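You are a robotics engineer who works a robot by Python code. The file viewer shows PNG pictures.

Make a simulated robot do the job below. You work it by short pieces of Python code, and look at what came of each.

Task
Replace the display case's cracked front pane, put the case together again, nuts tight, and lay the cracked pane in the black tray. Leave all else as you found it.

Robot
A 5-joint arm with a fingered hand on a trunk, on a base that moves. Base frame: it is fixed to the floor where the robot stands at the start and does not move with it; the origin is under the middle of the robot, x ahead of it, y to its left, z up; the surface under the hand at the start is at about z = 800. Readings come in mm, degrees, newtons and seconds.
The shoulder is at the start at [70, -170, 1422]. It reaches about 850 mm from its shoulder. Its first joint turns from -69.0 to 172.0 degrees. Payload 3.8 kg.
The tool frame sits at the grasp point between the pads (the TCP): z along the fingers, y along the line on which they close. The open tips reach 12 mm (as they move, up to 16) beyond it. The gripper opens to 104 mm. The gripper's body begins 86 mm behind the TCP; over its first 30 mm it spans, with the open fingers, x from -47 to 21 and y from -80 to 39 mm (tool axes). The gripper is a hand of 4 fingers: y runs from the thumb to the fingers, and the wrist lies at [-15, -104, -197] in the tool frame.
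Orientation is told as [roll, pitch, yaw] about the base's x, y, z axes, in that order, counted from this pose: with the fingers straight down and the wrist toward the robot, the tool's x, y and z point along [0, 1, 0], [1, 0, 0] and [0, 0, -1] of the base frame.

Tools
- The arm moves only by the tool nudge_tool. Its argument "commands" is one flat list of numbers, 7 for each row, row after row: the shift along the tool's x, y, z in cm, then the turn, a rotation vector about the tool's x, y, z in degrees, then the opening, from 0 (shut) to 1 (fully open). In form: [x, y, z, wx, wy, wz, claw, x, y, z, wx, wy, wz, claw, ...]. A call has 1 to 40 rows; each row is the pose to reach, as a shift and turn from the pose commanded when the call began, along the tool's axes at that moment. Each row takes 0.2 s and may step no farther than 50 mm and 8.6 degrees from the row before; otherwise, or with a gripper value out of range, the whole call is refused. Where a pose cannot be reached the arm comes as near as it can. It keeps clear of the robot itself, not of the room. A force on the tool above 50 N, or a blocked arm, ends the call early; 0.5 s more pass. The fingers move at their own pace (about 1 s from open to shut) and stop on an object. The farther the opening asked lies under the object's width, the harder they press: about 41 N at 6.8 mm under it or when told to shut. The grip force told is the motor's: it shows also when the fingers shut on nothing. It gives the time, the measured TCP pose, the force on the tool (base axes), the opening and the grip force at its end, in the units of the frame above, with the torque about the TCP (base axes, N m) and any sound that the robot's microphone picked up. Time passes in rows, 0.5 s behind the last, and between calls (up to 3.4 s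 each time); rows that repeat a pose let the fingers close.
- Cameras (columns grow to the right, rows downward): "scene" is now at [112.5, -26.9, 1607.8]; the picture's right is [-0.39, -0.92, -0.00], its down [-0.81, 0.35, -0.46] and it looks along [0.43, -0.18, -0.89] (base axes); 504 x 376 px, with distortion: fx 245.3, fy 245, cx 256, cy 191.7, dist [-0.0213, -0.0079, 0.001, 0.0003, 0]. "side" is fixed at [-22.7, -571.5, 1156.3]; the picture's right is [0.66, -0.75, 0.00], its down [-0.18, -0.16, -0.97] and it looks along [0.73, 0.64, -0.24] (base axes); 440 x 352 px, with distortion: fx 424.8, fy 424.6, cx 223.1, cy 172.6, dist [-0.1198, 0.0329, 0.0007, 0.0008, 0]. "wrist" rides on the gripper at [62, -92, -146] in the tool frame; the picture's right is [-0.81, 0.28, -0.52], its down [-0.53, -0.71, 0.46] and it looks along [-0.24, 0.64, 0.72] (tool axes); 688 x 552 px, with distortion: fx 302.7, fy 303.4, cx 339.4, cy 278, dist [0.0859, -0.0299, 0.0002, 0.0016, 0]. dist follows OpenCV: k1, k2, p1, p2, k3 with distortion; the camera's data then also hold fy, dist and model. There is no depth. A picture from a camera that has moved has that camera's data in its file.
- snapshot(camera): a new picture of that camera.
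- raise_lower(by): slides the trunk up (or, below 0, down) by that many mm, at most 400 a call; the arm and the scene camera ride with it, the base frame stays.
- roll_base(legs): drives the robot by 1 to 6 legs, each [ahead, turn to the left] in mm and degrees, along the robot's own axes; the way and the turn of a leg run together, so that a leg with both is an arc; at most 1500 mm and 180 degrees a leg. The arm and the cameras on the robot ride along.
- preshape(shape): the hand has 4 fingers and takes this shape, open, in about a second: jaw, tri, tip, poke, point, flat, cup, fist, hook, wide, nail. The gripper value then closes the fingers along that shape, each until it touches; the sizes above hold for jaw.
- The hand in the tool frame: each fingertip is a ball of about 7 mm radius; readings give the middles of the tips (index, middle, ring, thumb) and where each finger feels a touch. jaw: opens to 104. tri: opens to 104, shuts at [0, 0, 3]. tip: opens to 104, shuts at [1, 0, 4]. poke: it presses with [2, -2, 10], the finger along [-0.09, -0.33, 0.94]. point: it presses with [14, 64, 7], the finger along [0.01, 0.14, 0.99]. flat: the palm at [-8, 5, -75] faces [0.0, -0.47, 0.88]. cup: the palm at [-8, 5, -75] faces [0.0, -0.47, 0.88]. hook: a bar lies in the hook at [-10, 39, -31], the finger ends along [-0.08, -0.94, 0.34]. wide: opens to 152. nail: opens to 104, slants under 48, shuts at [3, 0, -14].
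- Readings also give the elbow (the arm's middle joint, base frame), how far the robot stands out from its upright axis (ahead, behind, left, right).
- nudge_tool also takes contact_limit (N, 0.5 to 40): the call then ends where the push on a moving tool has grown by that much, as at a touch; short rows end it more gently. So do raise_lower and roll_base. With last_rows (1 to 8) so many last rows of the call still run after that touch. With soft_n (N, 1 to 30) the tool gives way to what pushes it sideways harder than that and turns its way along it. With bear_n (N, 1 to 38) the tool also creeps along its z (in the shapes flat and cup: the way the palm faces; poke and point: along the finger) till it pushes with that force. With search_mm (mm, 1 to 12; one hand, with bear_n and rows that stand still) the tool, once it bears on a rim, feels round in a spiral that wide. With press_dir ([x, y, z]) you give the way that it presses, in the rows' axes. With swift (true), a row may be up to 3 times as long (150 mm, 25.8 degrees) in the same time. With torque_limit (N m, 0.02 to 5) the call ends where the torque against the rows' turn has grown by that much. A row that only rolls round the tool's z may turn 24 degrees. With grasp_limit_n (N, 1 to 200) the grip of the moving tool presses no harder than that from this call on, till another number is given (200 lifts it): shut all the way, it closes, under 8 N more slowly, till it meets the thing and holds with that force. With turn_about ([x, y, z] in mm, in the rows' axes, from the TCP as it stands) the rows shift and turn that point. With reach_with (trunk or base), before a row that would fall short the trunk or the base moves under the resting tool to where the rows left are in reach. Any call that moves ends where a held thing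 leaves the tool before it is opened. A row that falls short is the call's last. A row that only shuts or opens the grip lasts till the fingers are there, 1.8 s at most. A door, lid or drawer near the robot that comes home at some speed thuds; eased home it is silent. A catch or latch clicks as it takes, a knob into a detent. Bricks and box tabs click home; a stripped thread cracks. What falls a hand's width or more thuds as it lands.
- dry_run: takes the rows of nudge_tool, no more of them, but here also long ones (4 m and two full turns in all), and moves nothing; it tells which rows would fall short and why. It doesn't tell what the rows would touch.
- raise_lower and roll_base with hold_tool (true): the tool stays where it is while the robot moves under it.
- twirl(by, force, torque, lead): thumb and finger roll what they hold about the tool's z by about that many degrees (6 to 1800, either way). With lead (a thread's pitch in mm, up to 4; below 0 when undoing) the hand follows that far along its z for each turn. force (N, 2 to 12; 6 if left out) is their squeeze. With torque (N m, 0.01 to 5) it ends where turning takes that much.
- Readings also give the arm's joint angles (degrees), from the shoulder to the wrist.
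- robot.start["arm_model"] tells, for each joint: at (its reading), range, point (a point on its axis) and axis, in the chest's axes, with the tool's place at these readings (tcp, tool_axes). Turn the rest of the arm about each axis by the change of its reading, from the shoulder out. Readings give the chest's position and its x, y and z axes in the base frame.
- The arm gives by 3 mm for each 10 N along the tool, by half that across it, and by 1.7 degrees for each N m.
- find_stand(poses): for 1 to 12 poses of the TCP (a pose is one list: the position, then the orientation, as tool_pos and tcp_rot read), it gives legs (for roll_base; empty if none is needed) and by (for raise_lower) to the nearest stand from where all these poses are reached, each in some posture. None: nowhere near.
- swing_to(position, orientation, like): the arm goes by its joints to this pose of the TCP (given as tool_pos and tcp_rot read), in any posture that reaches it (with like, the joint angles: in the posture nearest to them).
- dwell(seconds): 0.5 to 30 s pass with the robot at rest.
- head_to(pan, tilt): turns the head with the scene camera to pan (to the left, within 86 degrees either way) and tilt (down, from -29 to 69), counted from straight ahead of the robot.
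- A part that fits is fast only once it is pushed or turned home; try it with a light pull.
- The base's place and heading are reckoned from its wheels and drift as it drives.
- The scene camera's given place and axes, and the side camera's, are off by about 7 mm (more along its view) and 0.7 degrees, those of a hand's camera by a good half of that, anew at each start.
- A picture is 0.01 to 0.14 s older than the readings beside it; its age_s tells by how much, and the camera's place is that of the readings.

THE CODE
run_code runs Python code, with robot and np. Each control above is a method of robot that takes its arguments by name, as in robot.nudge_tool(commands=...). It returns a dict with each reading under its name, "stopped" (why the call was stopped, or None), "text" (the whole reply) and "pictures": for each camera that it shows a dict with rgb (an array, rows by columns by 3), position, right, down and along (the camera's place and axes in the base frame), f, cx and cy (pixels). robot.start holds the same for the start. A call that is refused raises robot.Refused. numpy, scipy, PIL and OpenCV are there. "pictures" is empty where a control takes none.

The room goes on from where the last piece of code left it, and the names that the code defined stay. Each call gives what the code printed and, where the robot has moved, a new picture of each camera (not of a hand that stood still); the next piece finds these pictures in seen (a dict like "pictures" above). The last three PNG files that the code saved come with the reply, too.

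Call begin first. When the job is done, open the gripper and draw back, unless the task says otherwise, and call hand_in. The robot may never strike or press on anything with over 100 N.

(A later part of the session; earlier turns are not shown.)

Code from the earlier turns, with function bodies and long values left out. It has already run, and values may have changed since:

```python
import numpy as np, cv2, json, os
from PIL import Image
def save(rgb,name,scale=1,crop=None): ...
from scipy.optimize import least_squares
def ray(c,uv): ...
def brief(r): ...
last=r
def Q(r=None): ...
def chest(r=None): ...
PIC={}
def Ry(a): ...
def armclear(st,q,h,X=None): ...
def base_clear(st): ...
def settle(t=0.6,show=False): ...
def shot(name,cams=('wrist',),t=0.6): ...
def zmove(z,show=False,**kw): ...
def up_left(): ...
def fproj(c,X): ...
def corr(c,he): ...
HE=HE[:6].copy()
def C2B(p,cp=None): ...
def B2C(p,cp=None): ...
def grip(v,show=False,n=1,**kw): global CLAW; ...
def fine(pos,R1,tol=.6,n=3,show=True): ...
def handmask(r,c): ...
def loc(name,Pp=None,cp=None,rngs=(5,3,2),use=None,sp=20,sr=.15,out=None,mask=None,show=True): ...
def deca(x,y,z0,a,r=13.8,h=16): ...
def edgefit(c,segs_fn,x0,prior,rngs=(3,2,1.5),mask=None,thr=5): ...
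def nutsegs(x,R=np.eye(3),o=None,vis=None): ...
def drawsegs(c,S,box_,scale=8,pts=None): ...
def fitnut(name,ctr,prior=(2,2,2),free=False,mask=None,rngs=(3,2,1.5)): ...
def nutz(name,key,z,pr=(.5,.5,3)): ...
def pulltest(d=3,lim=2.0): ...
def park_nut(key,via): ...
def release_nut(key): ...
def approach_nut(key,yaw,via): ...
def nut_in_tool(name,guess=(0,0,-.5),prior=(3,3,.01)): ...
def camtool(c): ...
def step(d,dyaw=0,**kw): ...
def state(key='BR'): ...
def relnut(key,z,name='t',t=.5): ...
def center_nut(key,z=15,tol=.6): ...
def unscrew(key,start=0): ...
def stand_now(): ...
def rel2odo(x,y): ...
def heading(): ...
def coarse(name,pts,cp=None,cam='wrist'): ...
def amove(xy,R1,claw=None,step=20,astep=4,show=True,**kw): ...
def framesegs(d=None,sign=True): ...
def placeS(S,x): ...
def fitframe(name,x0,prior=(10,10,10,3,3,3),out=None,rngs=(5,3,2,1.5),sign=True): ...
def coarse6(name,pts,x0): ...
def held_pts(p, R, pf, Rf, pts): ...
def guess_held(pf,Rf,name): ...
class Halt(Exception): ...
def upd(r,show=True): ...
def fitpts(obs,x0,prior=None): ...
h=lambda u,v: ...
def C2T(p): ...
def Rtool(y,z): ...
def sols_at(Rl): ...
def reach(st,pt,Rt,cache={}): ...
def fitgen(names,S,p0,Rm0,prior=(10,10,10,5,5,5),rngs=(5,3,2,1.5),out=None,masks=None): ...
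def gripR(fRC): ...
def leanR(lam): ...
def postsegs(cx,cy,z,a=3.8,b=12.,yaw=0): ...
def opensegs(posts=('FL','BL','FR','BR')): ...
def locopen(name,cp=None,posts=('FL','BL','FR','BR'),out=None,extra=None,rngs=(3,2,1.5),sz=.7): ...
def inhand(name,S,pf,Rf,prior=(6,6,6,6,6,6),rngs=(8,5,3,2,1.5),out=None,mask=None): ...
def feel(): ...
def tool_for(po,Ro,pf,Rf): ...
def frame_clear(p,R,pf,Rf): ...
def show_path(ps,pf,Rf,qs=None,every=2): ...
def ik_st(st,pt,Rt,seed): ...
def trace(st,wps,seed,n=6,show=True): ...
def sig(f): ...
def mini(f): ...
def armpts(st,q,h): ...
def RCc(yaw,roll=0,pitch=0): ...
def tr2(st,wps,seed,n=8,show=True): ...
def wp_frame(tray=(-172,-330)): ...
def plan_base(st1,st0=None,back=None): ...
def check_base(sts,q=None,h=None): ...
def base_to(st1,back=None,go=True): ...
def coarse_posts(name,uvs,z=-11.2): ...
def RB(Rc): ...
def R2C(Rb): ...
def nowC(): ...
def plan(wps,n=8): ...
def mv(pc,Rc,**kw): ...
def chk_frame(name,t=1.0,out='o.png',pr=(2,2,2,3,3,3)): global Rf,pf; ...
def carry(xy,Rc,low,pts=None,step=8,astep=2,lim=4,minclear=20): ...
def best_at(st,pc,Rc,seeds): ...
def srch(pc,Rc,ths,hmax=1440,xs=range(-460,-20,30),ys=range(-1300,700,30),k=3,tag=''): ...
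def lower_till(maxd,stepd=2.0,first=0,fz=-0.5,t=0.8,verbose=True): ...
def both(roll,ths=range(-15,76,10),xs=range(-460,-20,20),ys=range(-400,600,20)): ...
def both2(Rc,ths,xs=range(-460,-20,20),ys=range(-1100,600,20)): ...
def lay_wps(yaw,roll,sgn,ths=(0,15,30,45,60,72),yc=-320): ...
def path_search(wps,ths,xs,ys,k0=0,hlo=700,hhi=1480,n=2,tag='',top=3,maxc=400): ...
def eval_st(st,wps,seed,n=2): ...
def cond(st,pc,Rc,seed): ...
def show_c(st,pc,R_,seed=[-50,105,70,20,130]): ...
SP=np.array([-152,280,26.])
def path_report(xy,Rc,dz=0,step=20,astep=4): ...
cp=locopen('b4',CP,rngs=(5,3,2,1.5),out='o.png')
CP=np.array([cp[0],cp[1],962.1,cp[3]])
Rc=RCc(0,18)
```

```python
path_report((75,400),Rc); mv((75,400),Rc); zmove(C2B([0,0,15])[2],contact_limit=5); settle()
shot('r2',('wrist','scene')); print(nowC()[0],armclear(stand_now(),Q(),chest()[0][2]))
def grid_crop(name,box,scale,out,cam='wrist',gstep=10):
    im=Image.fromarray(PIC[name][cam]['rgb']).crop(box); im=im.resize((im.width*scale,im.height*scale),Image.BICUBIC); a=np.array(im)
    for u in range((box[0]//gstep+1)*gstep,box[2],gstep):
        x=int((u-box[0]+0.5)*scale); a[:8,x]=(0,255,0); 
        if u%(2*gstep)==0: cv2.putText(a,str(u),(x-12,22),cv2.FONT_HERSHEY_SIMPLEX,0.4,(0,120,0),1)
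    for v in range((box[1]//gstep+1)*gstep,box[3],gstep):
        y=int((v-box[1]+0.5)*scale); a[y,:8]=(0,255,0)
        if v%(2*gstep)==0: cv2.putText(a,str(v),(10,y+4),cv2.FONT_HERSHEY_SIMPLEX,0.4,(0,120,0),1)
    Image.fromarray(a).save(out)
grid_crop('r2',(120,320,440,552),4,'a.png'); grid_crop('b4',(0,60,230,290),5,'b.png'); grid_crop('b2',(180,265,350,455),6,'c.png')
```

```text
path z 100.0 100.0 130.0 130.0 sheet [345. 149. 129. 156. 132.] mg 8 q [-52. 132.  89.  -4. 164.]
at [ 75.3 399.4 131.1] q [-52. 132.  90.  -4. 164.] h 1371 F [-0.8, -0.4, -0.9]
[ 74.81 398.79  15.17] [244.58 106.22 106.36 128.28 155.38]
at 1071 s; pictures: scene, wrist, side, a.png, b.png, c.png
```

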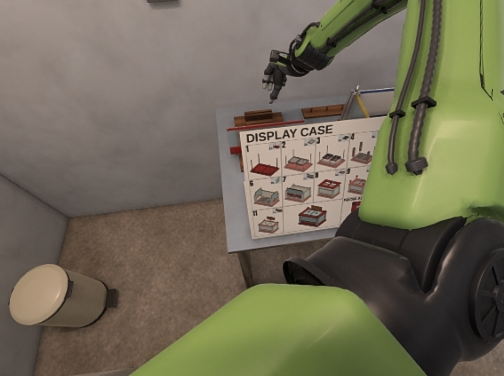

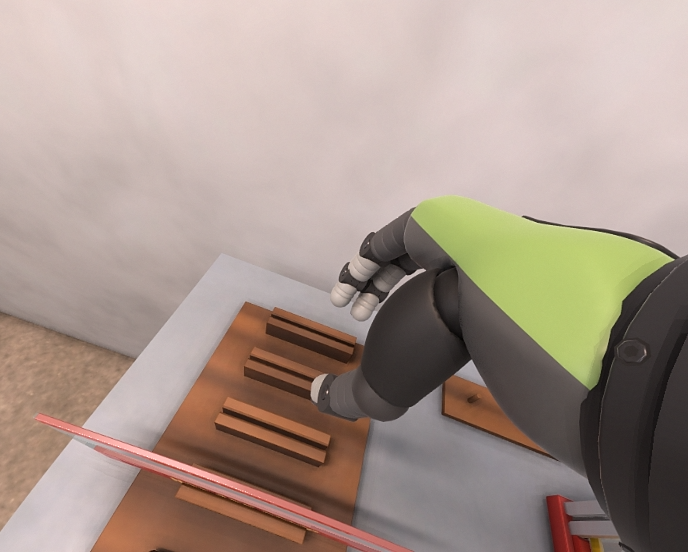

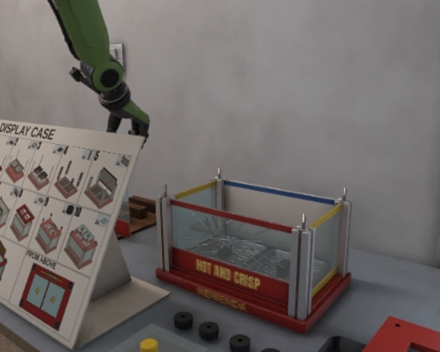

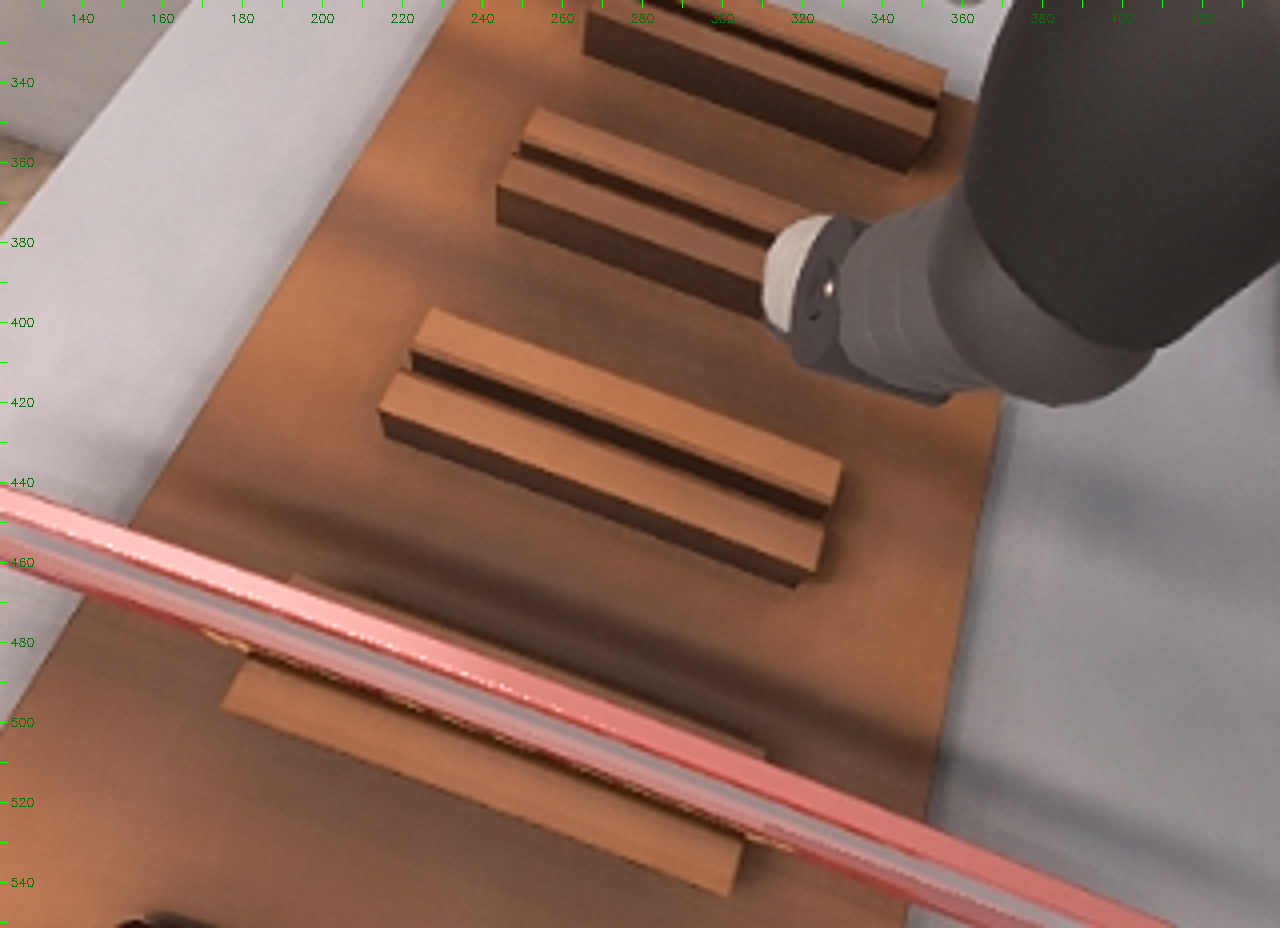

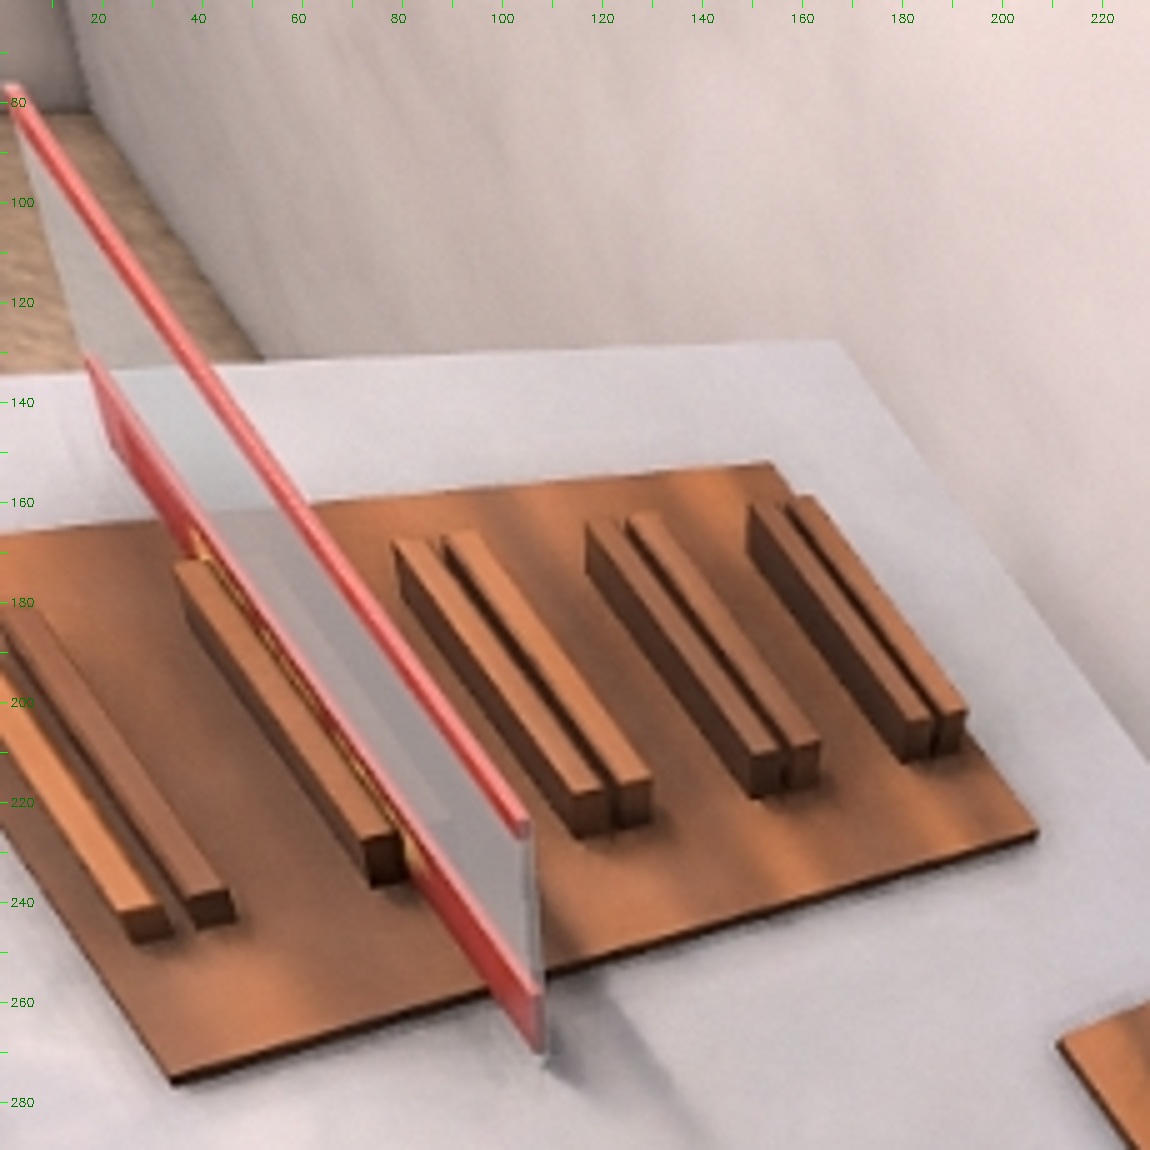

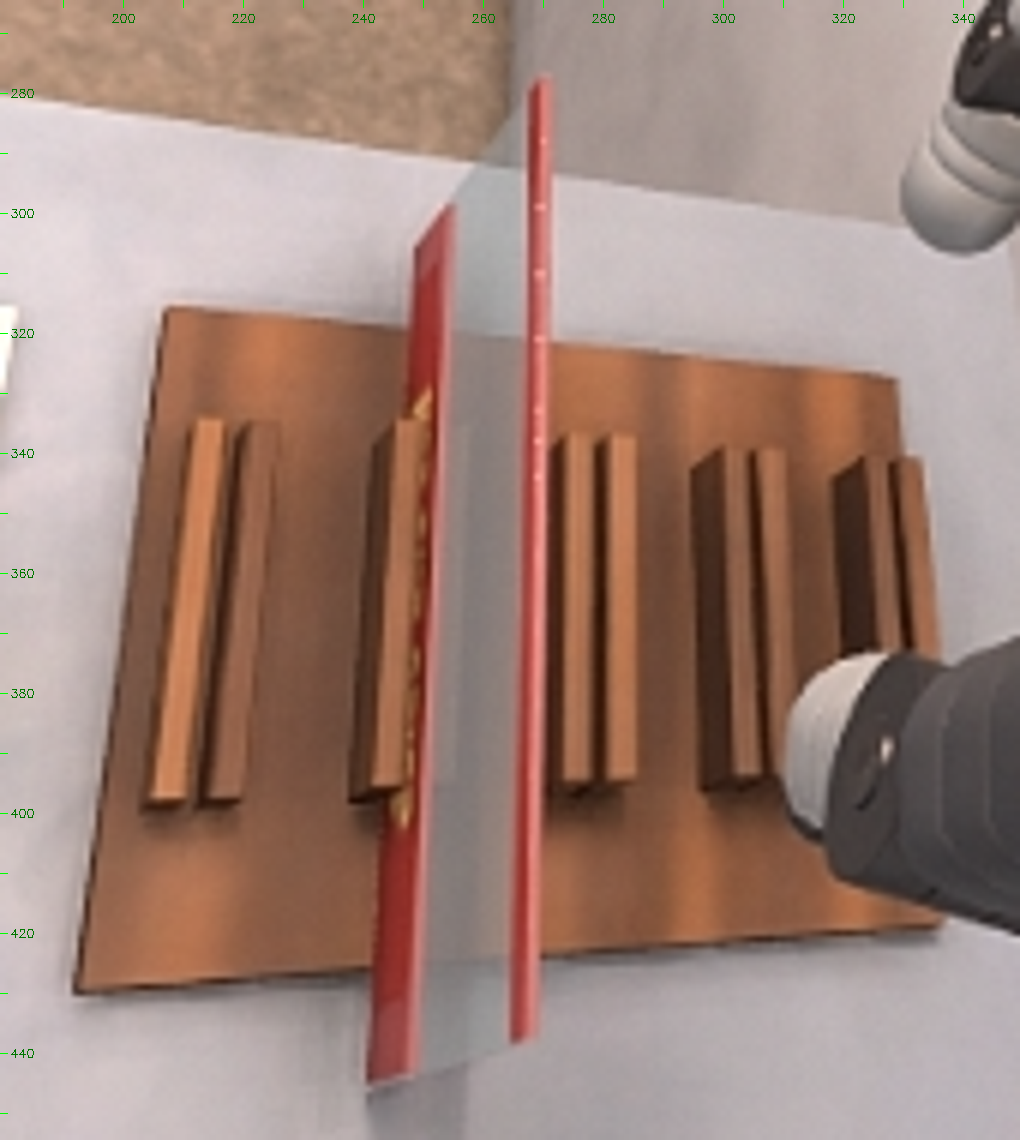

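```python
def cam_(name): return corr(PIC[name]['wrist'],HE)
def triC(obs):
    cs=[cam_(n) for n,_ in obs]; U=np.array([u for _,u in obs],float)
    A_=np.zeros((3,3));b_=np.zeros(3)
    for c,u in zip(cs,U):
        d=np.ravel(ray(c,u)); M=np.eye(3)-np.outer(d,d); A_+=M; b_+=M@np.array(c['position'])
    X=np.linalg.solve(A_,b_)
    s=least_squares(lambda X:np.concatenate([np.ravel(fproj(c,X[None]))-u for c,u in zip(cs,U)]),X)
    return B2C(s.x),np.abs(s.fun).max()
r2=lambda x,y:('r2',(120+x/4-.5,320+y/4-.5)); b4=lambda x,y:('b4',(x/5-.5,60+y/5-.5)); b2=lambda x,y:('b2',(180+x/6-.5,265+y/6-.5))
for nm_,obs in dict(Ffar_f=[r2(378,409),b4(393,541),b2(567,433)],Ffar_b=[r2(399,371),b4(428,538),b2(591,433)],Bfar_f=[r2(411,350),b4(443,535),b2(609,434)],Bfar_b=[r2(433,309),b4(474,531),b2(635,434)],
   Fnear_f=[r2(816,572),b4(571,795),b2(563,780)],Fnear_b=[r2(826,526),b4(607,789),b2(590,780)],Bnear_f=[r2(831,509),b4(618,783),b2(607,780)],Bnear_b=[r2(843,463),b4(652,778),b2(635,779)],
   bot=[r2(797,587),b4(573,837)],
   sp_far=[b4(13,88),b2(540,78),('r1',(142.5,383.5)),('r2',(38,415))],sp_near=[b4(523,823),b2(523,1040),('r1',(400,483))],sp_bot=[b4(541,1053),b2(372,1082)]).items():
    X,e=triC(obs); print(nm_,X.round(1),round(e,1))
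```

```text
Traceback (most recent call last):
  File "code130", line 15, in <module>
    X,e=triC(obs); print(nm_,X.round(1),round(e,1))
        ~~~~^^^^^
  File "code130", line 6, in triC
    d=np.ravel(ray(c,u)); M=np.eye(3)-np.outer(d,d); A_+=M; b_+=M@np.array(c['position'])
                            ~~~~~~~~~^~~~~~~~~~~~~~
ValueError: operands could not be broadcast together with shapes (3,3) (6,6)
at 1071 s; pictures: none, as the robot has not moved
```

```python
def triC(obs):
    cs=[cam_(n) for n,_ in obs]; U=np.array([u for _,u in obs],float)
    A_=np.zeros((3,3));b_=np.zeros(3)
    for c,u in zip(cs,U):
        o_,d=ray(c,u); d=np.ravel(d); M=np.eye(3)-np.outer(d,d); A_+=M; b_+=M@np.ravel(o_)
    X=np.linalg.solve(A_,b_)
    s=least_squares(lambda X:np.concatenate([np.ravel(fproj(c,X[None]))-u for c,u in zip(cs,U)]),X)
    return B2C(s.x),np.abs(s.fun).max()
for nm_,obs in dict(Ffar_f=[r2(378,409),b4(393,541),b2(567,433)],Ffar_b=[r2(399,371),b4(428,538),b2(591,433)],Bfar_f=[r2(411,350),b4(443,535),b2(609,434)],Bfar_b=[r2(433,309),b4(474,531),b2(635,434)],
   Fnear_f=[r2(816,572),b4(571,795),b2(563,780)],Fnear_b=[r2(826,526),b4(607,789),b2(590,780)],Bnear_f=[r2(831,509),b4(618,783),b2(607,780)],Bnear_b=[r2(843,463),b4(652,778),b2(635,779)],
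   bot=[r2(797,587),b4(573,837)],
   sp_far=[b4(13,88),b2(540,78),('r1',(142.5,383.5)),('r2',(38,415))],sp_near=[b4(523,823),b2(523,1040),('r1',(400,483))],sp_bot=[b4(541,1053),b2(372,1082)]).items():
    X,e=triC(obs); print(nm_,X.round(1),round(e,1))
```

```text
Ffar_f [  40.9  470.3 -127.8] 0.4
Ffar_b [  49.1  470.4 -128.4] 0.8
Bfar_f [  53.3  469.9 -126.7] 0.8
Bfar_b [  61.9  469.7 -125.9] 1.0
Fnear_f [  40.5  371.1 -127.1] 0.7
Fnear_b [  49.6  371.2 -128.7] 0.5
Bnear_f [  52.7  371.2 -126.8] 0.7
Bnear_b [  62.2  371.2 -127.8] 0.4
bot [  40.7  370.9 -150. ] 0.7
sp_far [ -0.1 536.1 -34. ] 0.9
sp_near [ -0.3 304.8 -35.3] 0.4
sp_bot [   0.6  306.1 -154.6] 0.6
at 1071 s; pictures: none, as the robot has not moved
```

```python
upd(robot.raise_lower(by=float(up_left()-3)),False); settle()
grip(0.3)
mv((20,300),Rc); mv((0,150),Rc); path_report((-75,0),Rc); mv((-40,60),Rc); mv((-75,0),Rc)
zmove(C2B([0,0,45])[2],contact_limit=4); settle()
fine(C2B([-75,0,45]),RB(Rc))
shot('p1',('wrist','scene','side')); print(armclear(stand_now(),Q(),chest()[0][2]))
cp=locopen('p1',CP,rngs=(4,3,2,1.5),out='o.png'); print(CP)
```

```text
at [ 17.8 297.9 173.8] q [-51. 110.  91.  -4. 141.] h 1485 F [0.0, -0.4, -0.1]
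at [  1.5 150.5 142.4] q [-50.  94.  70.  17. 126.] h 1485 F [-0.6, 0.2, 0.3]
path z 143.0 125.0 143.0 138.0 sheet [361. 167.  99. 152.  68.] mg 16 q [-49.  82.  43.  44. 114.]
at [-40.3  60.1 130.1] q [-50.  86.  55.  32. 118.] h 1486 F [0.5, 0.8, -0.1]
at [-74.9   0.5 141. ] q [-49.  82.  42.  44. 115.] h 1486 F [-0.7, 0.0, 0.6]
C [-75.25   0.2   44.61] err [-0.27  0.17 -0.39] rot err [ 0.01 -0.1  -0.01]
[281.73 146.58  80.97  90.37  78.87]
p1 open case pose [ 501.73 -167.62  962.43    6.69] med 0.23 105
[ 502.25 -167.2   962.1     6.71]
at 1095 s; pictures: scene, wrist, side, o.png
```

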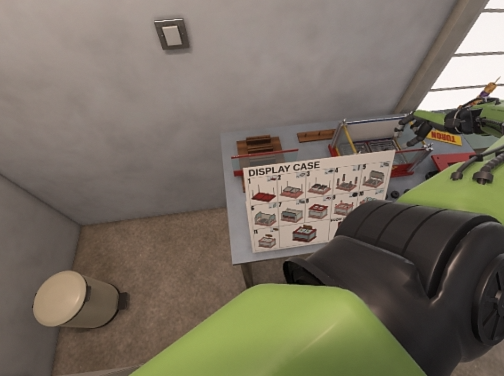

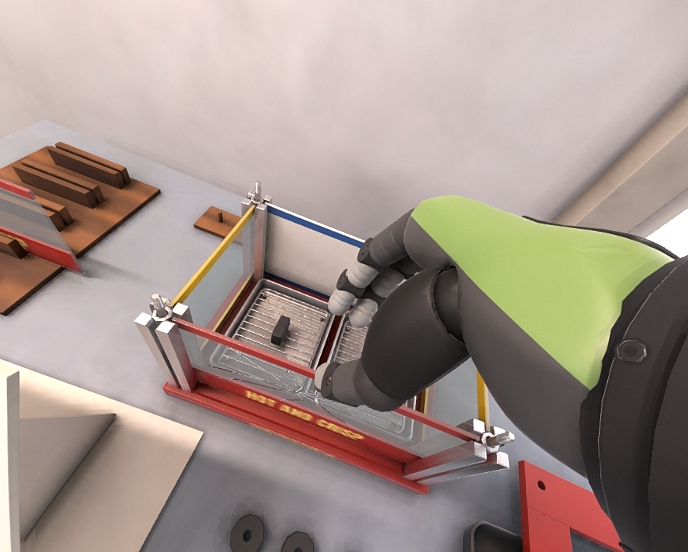

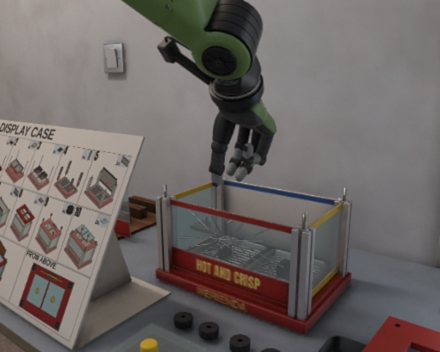

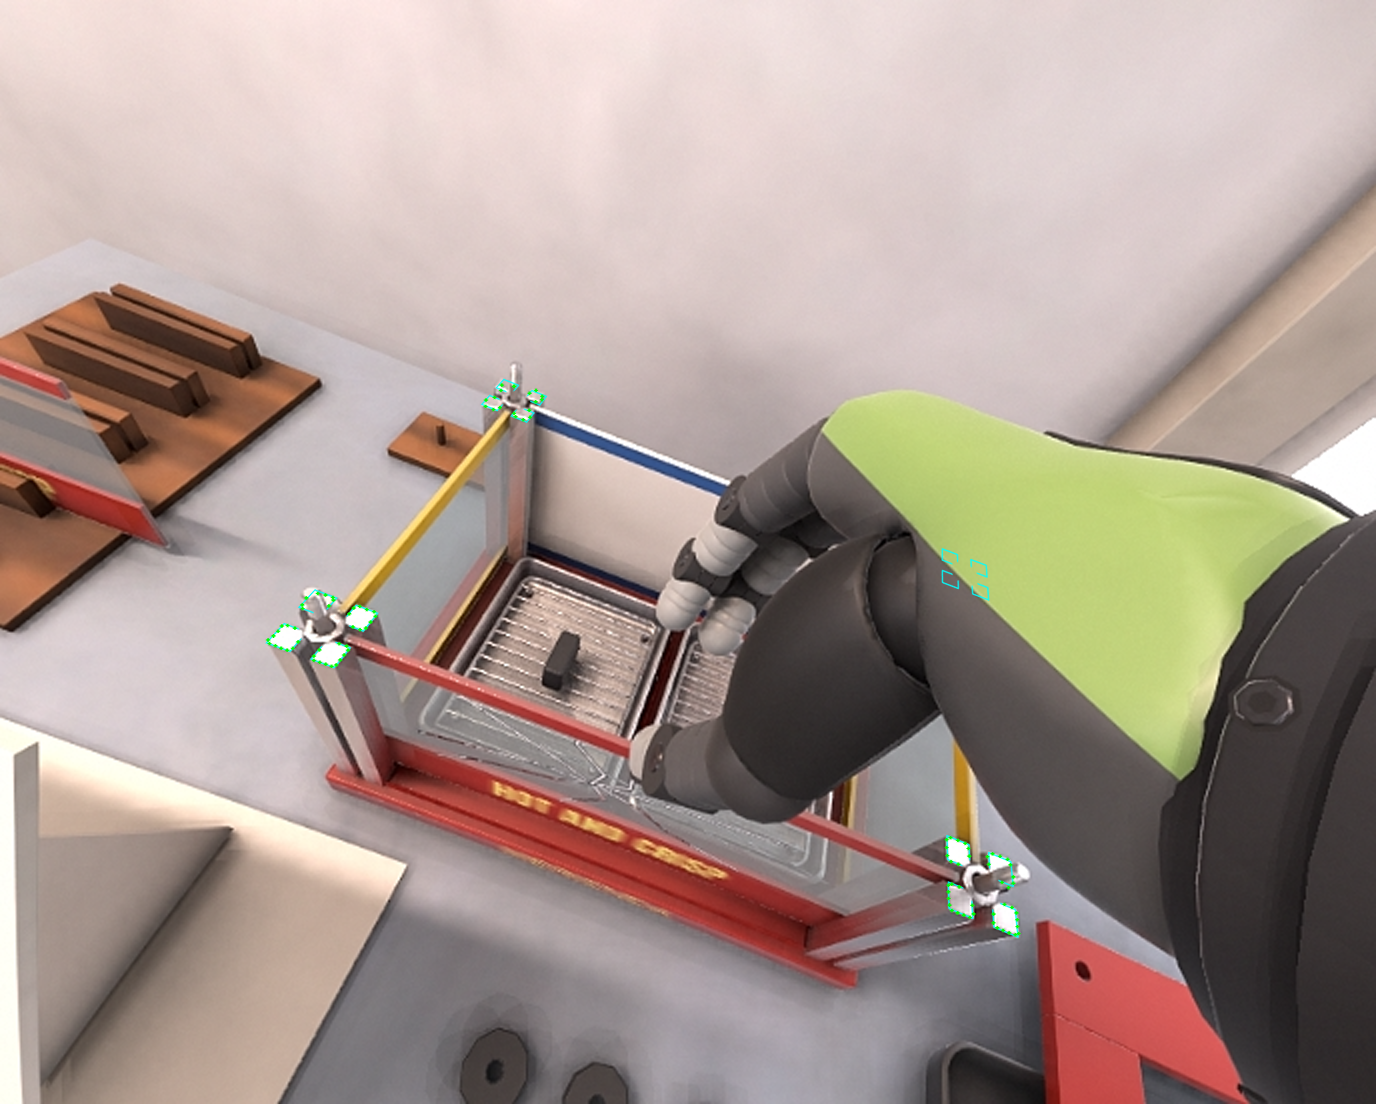

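```python
def draw_on(name,segsC,box,scale,out=None,col=(0,255,255)):
    c=cam_(name); im=Image.fromarray(PIC[name]['wrist']['rgb']).crop(box); a=np.array(im.resize((im.width*scale,im.height*scale),Image.BICUBIC))
    for s in segsC:
        X=C2B(np.linspace(s[0],s[1],12)); uv=(fproj(c,X)-box[:2]+0.5)*scale
        cv2.polylines(a,[np.round(uv*16).astype(np.int32)],False,col,1,cv2.LINE_AA,4)
    if out: Image.fromarray(a).save(out)
    return a
def pane_box(x,z1,t=3.5,L=115.5,H=120):
    S=[]
    for dx in (-t/2,t/2):
        S+=[((x+dx,-L,z1),(x+dx,L,z1))]
    S+=[((x-t/2,L,z1),(x+t/2,L,z1)),((x-t/2,-L,z1),(x+t/2,-L,z1)),((x-t/2,-L,z1-H),(x-t/2,L,z1-H))]
    return S
S_=pane_box(-74.8,-14)
a=draw_on('p1',S_,(130,280,250,400),6); b=draw_on('p1',S_,(400,380,520,500),6)
c_=draw_on('b3',S_,(150,315,270,435),6); d_=draw_on('b3',S_,(215,432,335,552),6)
Image.fromarray(np.vstack([np.hstack([a,b]),np.hstack([c_,d_])])).save('a.png')
```

```text
at 1095 s; pictures: a.png
```

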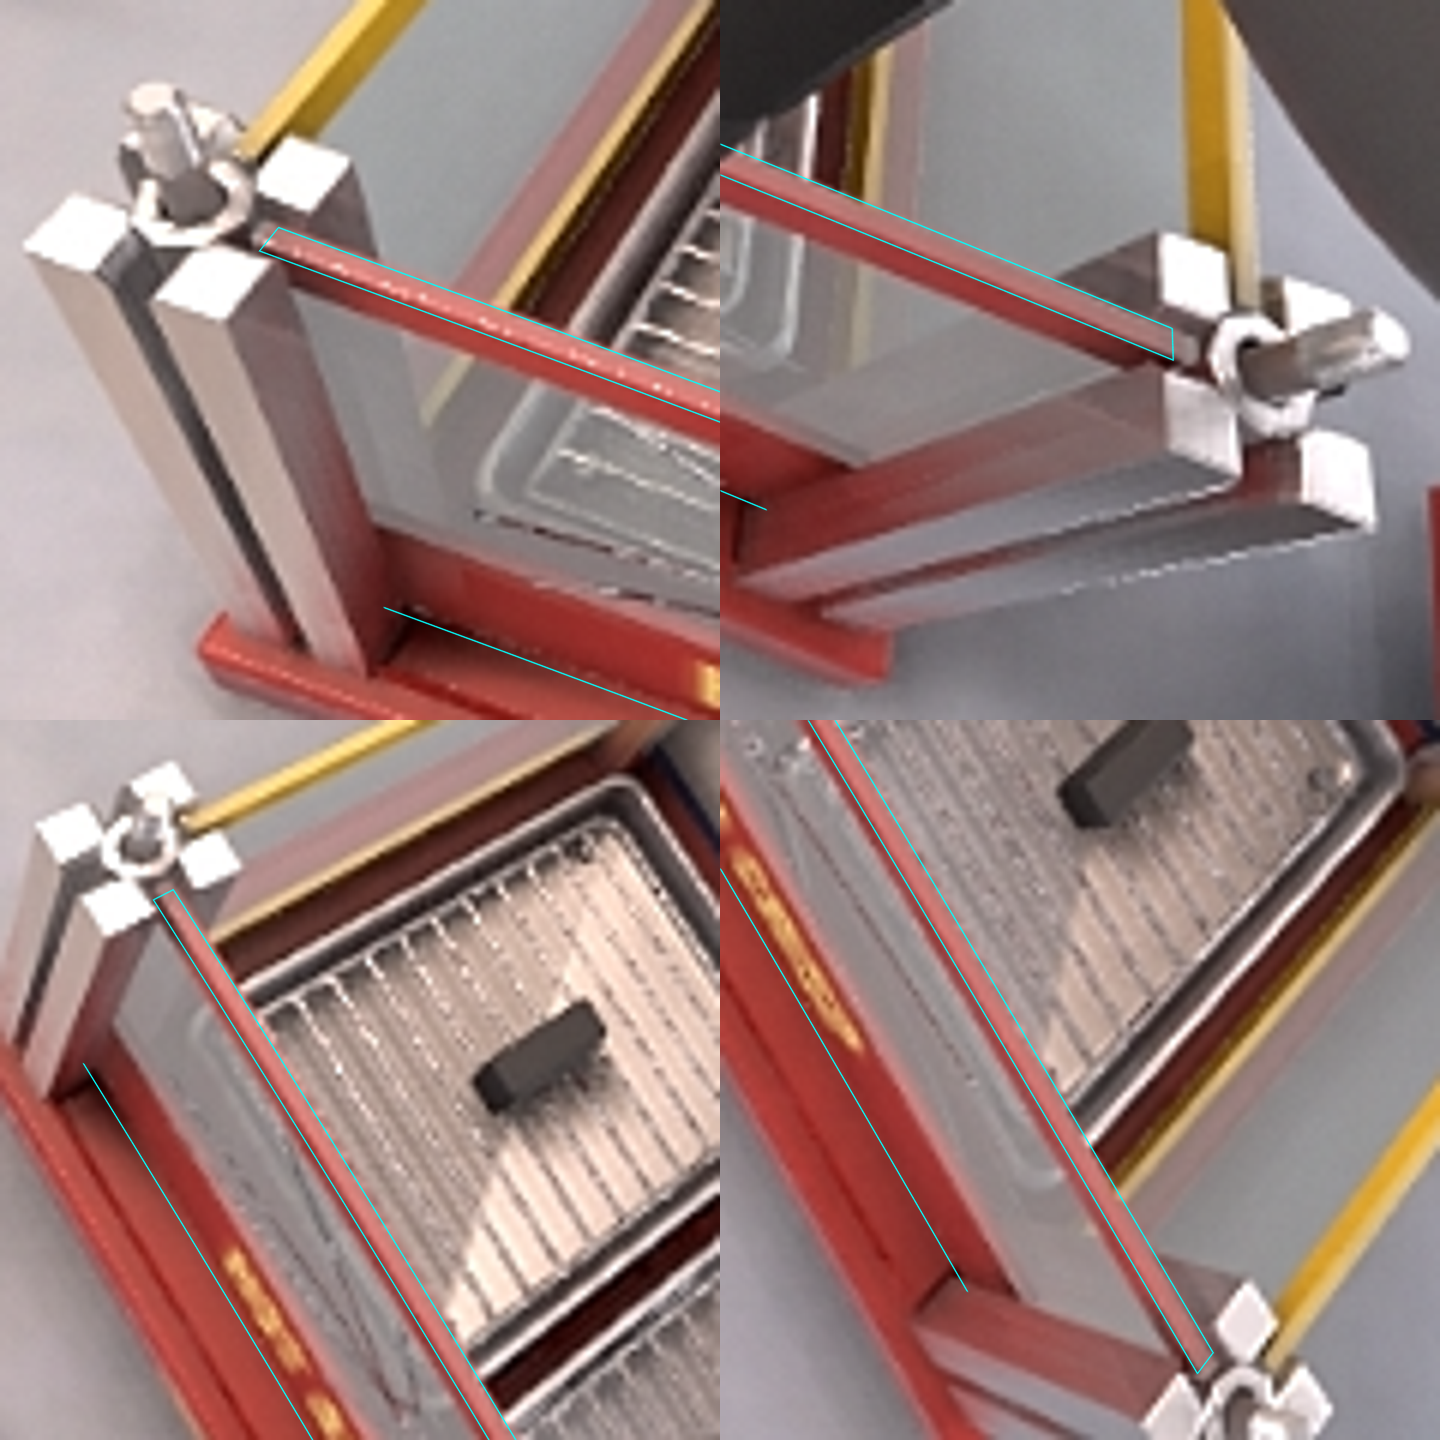

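```python
CP=np.array([(CP[0]+cp[0])/2,(CP[1]+cp[1])/2,962.1,6.70])
fine(C2B([-74.8,-1,10]),RB(Rc))
zmove(C2B([0,0,-29])[2],contact_limit=3); settle(); print(nowC()[0],last['mean force'],armclear(stand_now(),Q(),chest()[0][2]).round())
shot('p2',('wrist','side'))
grip(0.0,grasp_limit_n=15); settle(1.0); feel(); brief(last)
shot('p3',('wrist','side'))
save(np.hstack([PIC['p2']['wrist']['rgb'][220:480,200:460],PIC['p3']['wrist']['rgb'][220:480,200:460]]),'a.png',2.5); save(PIC['p3']['side']['rgb'],'d.png',2.5)
```

```text
C [-74.94  -0.49   9.7 ] err [-0.2   0.49 -0.3 ] rot err [ 0.21 -0.08 -0.5 ]
[-75.68  -0.94 -29.69] [0.21, -0.04, 0.31] [227. 106.  83.  41.  94.]
F [0.14, 0.22, -0.16] M [-0.02, -0.02, 0.02] w 0.0 g 15.0 touch [[8.6, 1.5, 3.8], [-7.7, 2.3, 3.4], None, [-0.1, -0.7, 2.9]]
t 1107.3 pos [426.7, -177.2, 932.8] rot [18.2, -0.1, 6.2] F [0.3, -0.2, 0.6] w 0.0 g 15.0 q [-48.9, 81.9, 42.7, 43.9, 114.3] h 1317.8 base [-196.6, 266.6, 33.8]
at 1108 s; pictures: scene, wrist, side, a.png, d.png
```

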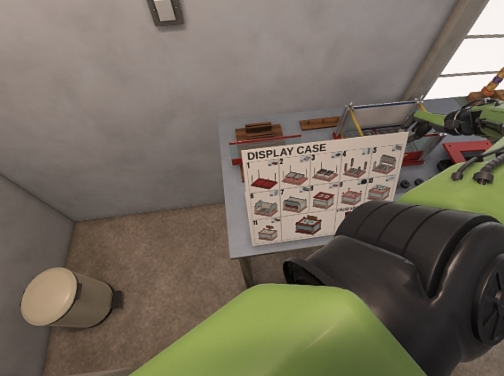

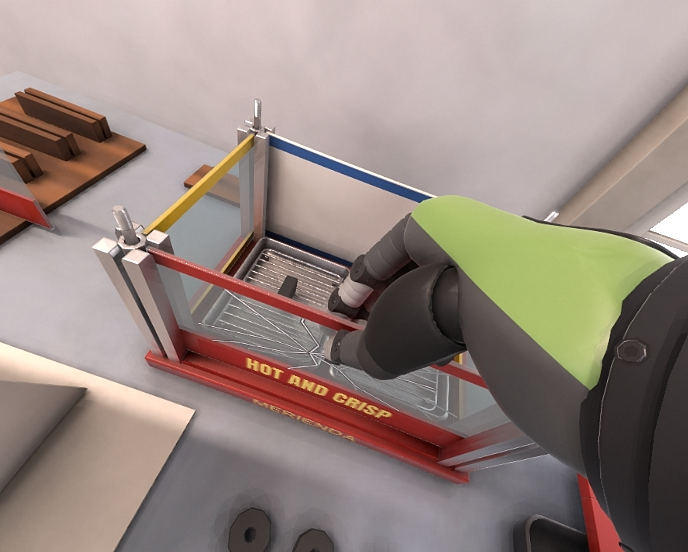

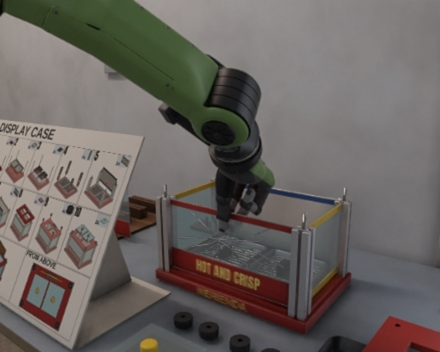

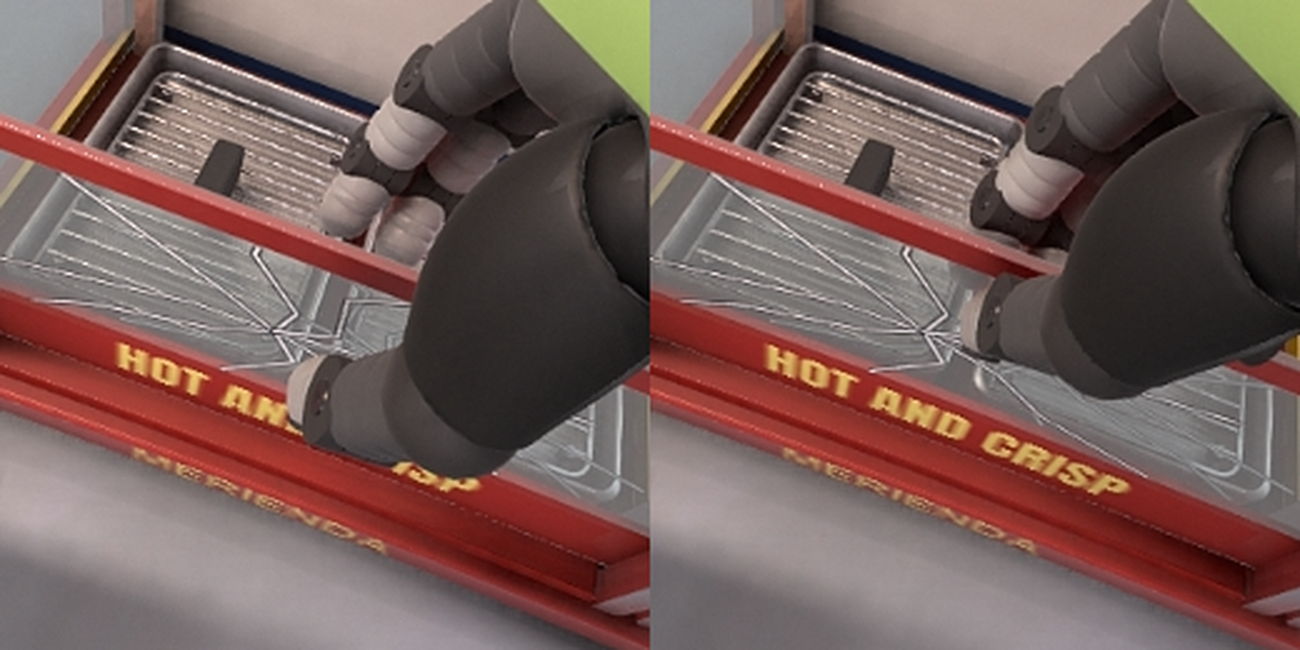

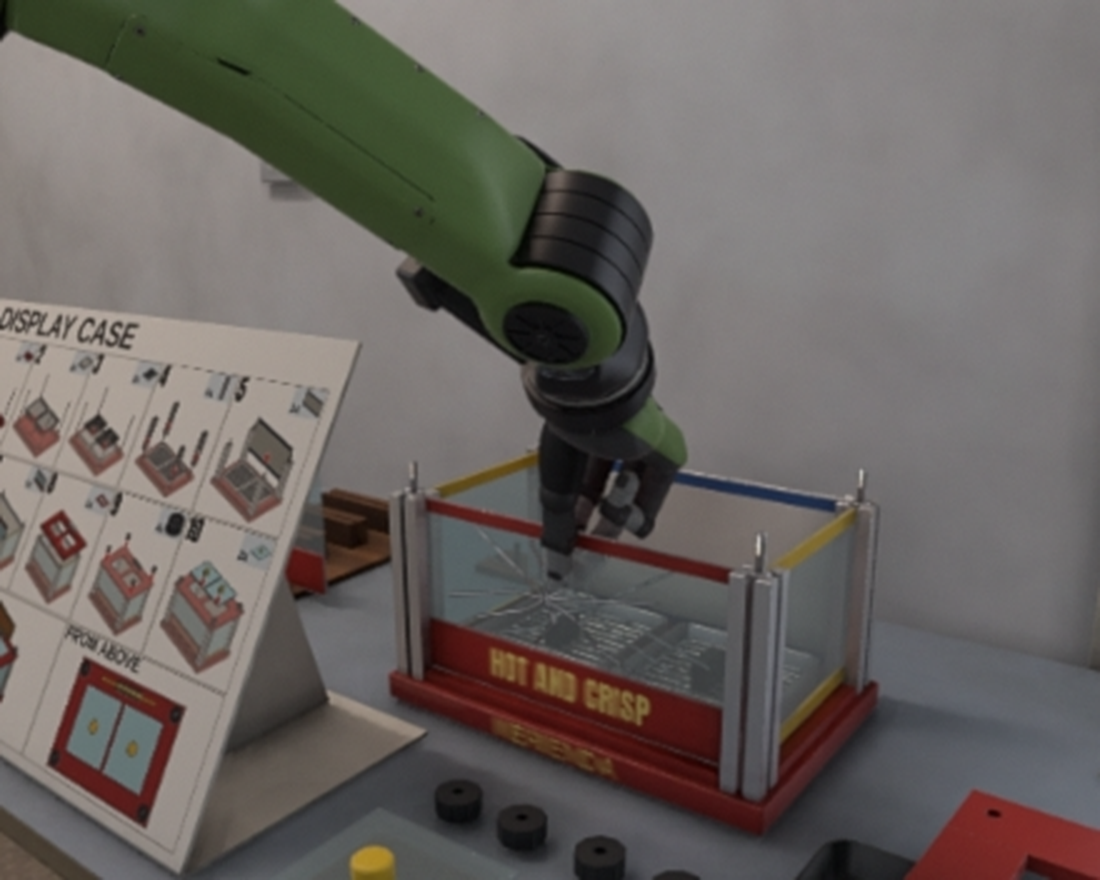

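```python
def lift(d,lim=4,t=0.8):
    r=upd(robot.raise_lower(by=float(d),contact_limit=lim),False); settle(t); print('  z',nowC()[0].round(1),'F',last['mean force'],'M',last['moment'],r['stopped'] or ''); 
    if r['stopped']: raise Halt(r['stopped'])
ZG=nowC()[0]
lift(6); lift(15); lift(25); feel()
shot('p4',('wrist','side')); save(PIC['p4']['wrist']['rgb'],'w.png',1.5)
```

```text
z [-74.3  -1.3 -23.4] F [-0.47, 0.3, -1.15] M [-0.01, 0.0, 0.0] 
  z [-74.8  -0.7  -8.1] F [0.11, -0.13, -0.95] M [-0.03, 0.0, 0.04] 
  z [-75.   -0.9  16.1] F [0.2, 0.31, -1.26] M [0.0, 0.04, 0.02] 
F [0.2, 0.31, -1.26] M [0.0, 0.04, 0.02] w 0.0 g 15.4 touch [[8.6, 1.2, 2.9], [-6.6, 1.8, 3.6], None, [-0.1, -1.1, 2.9]]
at 1116 s; pictures: scene, wrist, side, w.png
```

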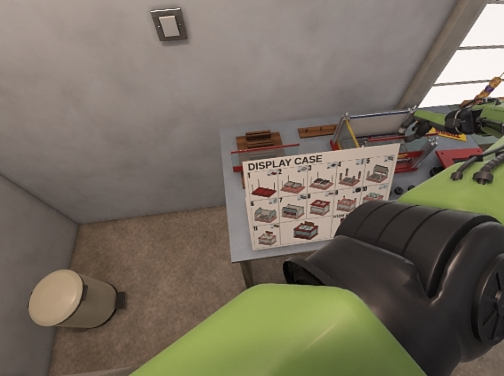

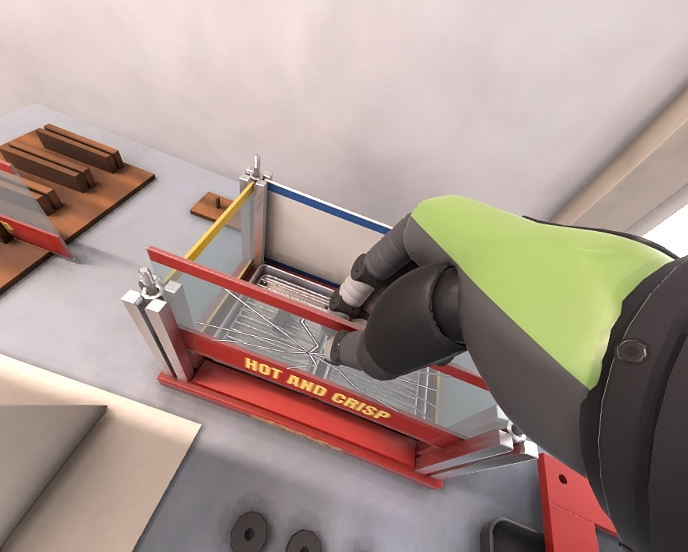

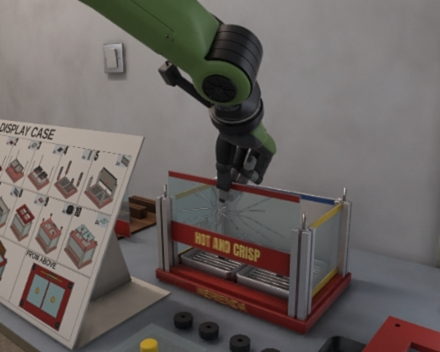

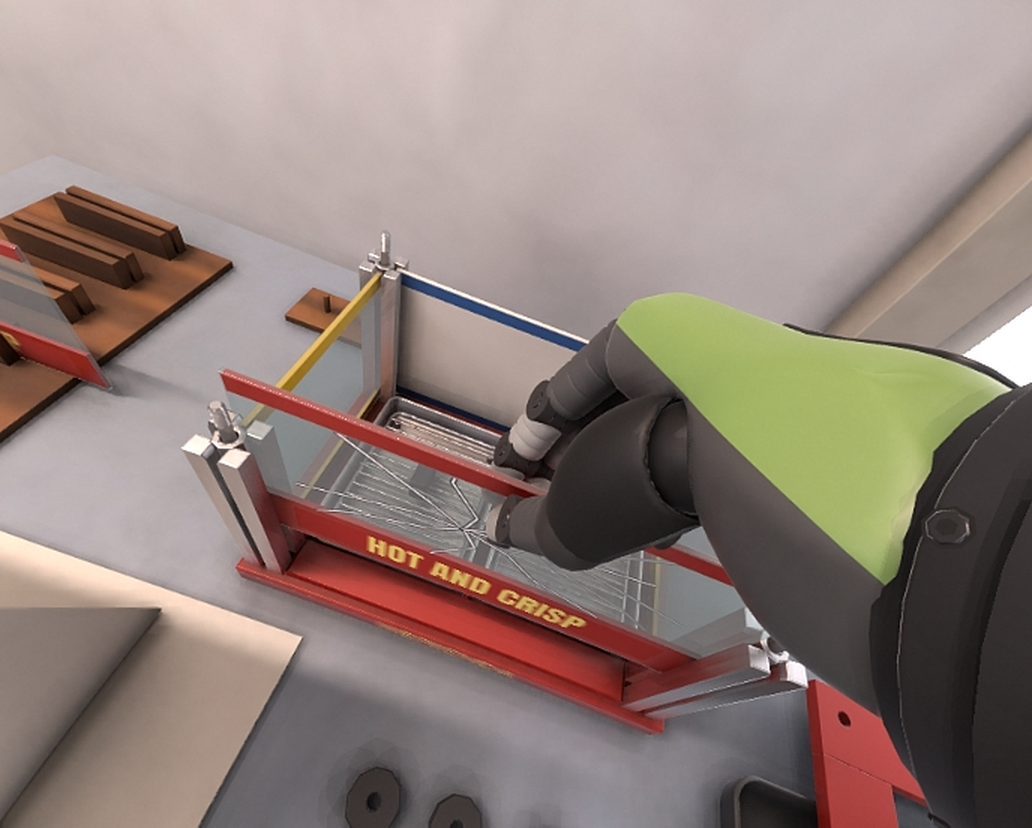

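```python
lift(40); lift(33); shot('p5',('wrist','side')); lift(12); shot('p6',('wrist','side')); lift(up_left()-3); feel()
shot('p7',('wrist','side')); save(np.hstack([PIC['p6']['wrist']['rgb'][200:552,100:560],PIC['p7']['wrist']['rgb'][200:552,100:560]]),'a.png',1.6); save(PIC['p7']['side']['rgb'],'d.png',2)
```

```text
z [-75.3  -1.   57.4] F [0.19, -0.04, -0.99] M [-0.04, 0.02, 0.02] 
  z [-74.9  -0.5  90.1] F [0.03, -0.03, -0.8] M [0.01, -0.03, 0.0] 
  z [-75.4  -1.  101. ] F [-0.01, -0.14, -0.98] M [-0.01, 0.02, -0.01] 
  z [-74.8  -0.9 137.3] F [-0.24, 0.0, -0.93] M [-0.02, 0.03, -0.01] 
F [-0.24, 0.0, -0.93] M [-0.02, 0.03, -0.01] w 0.0 g 15.3 touch [[10.7, 1.6, 4.2], [-6.1, 0.8, 4.3], None, [1.2, -1.0, 3.0]]
at 1130 s; pictures: scene, wrist, side, a.png, d.png
```

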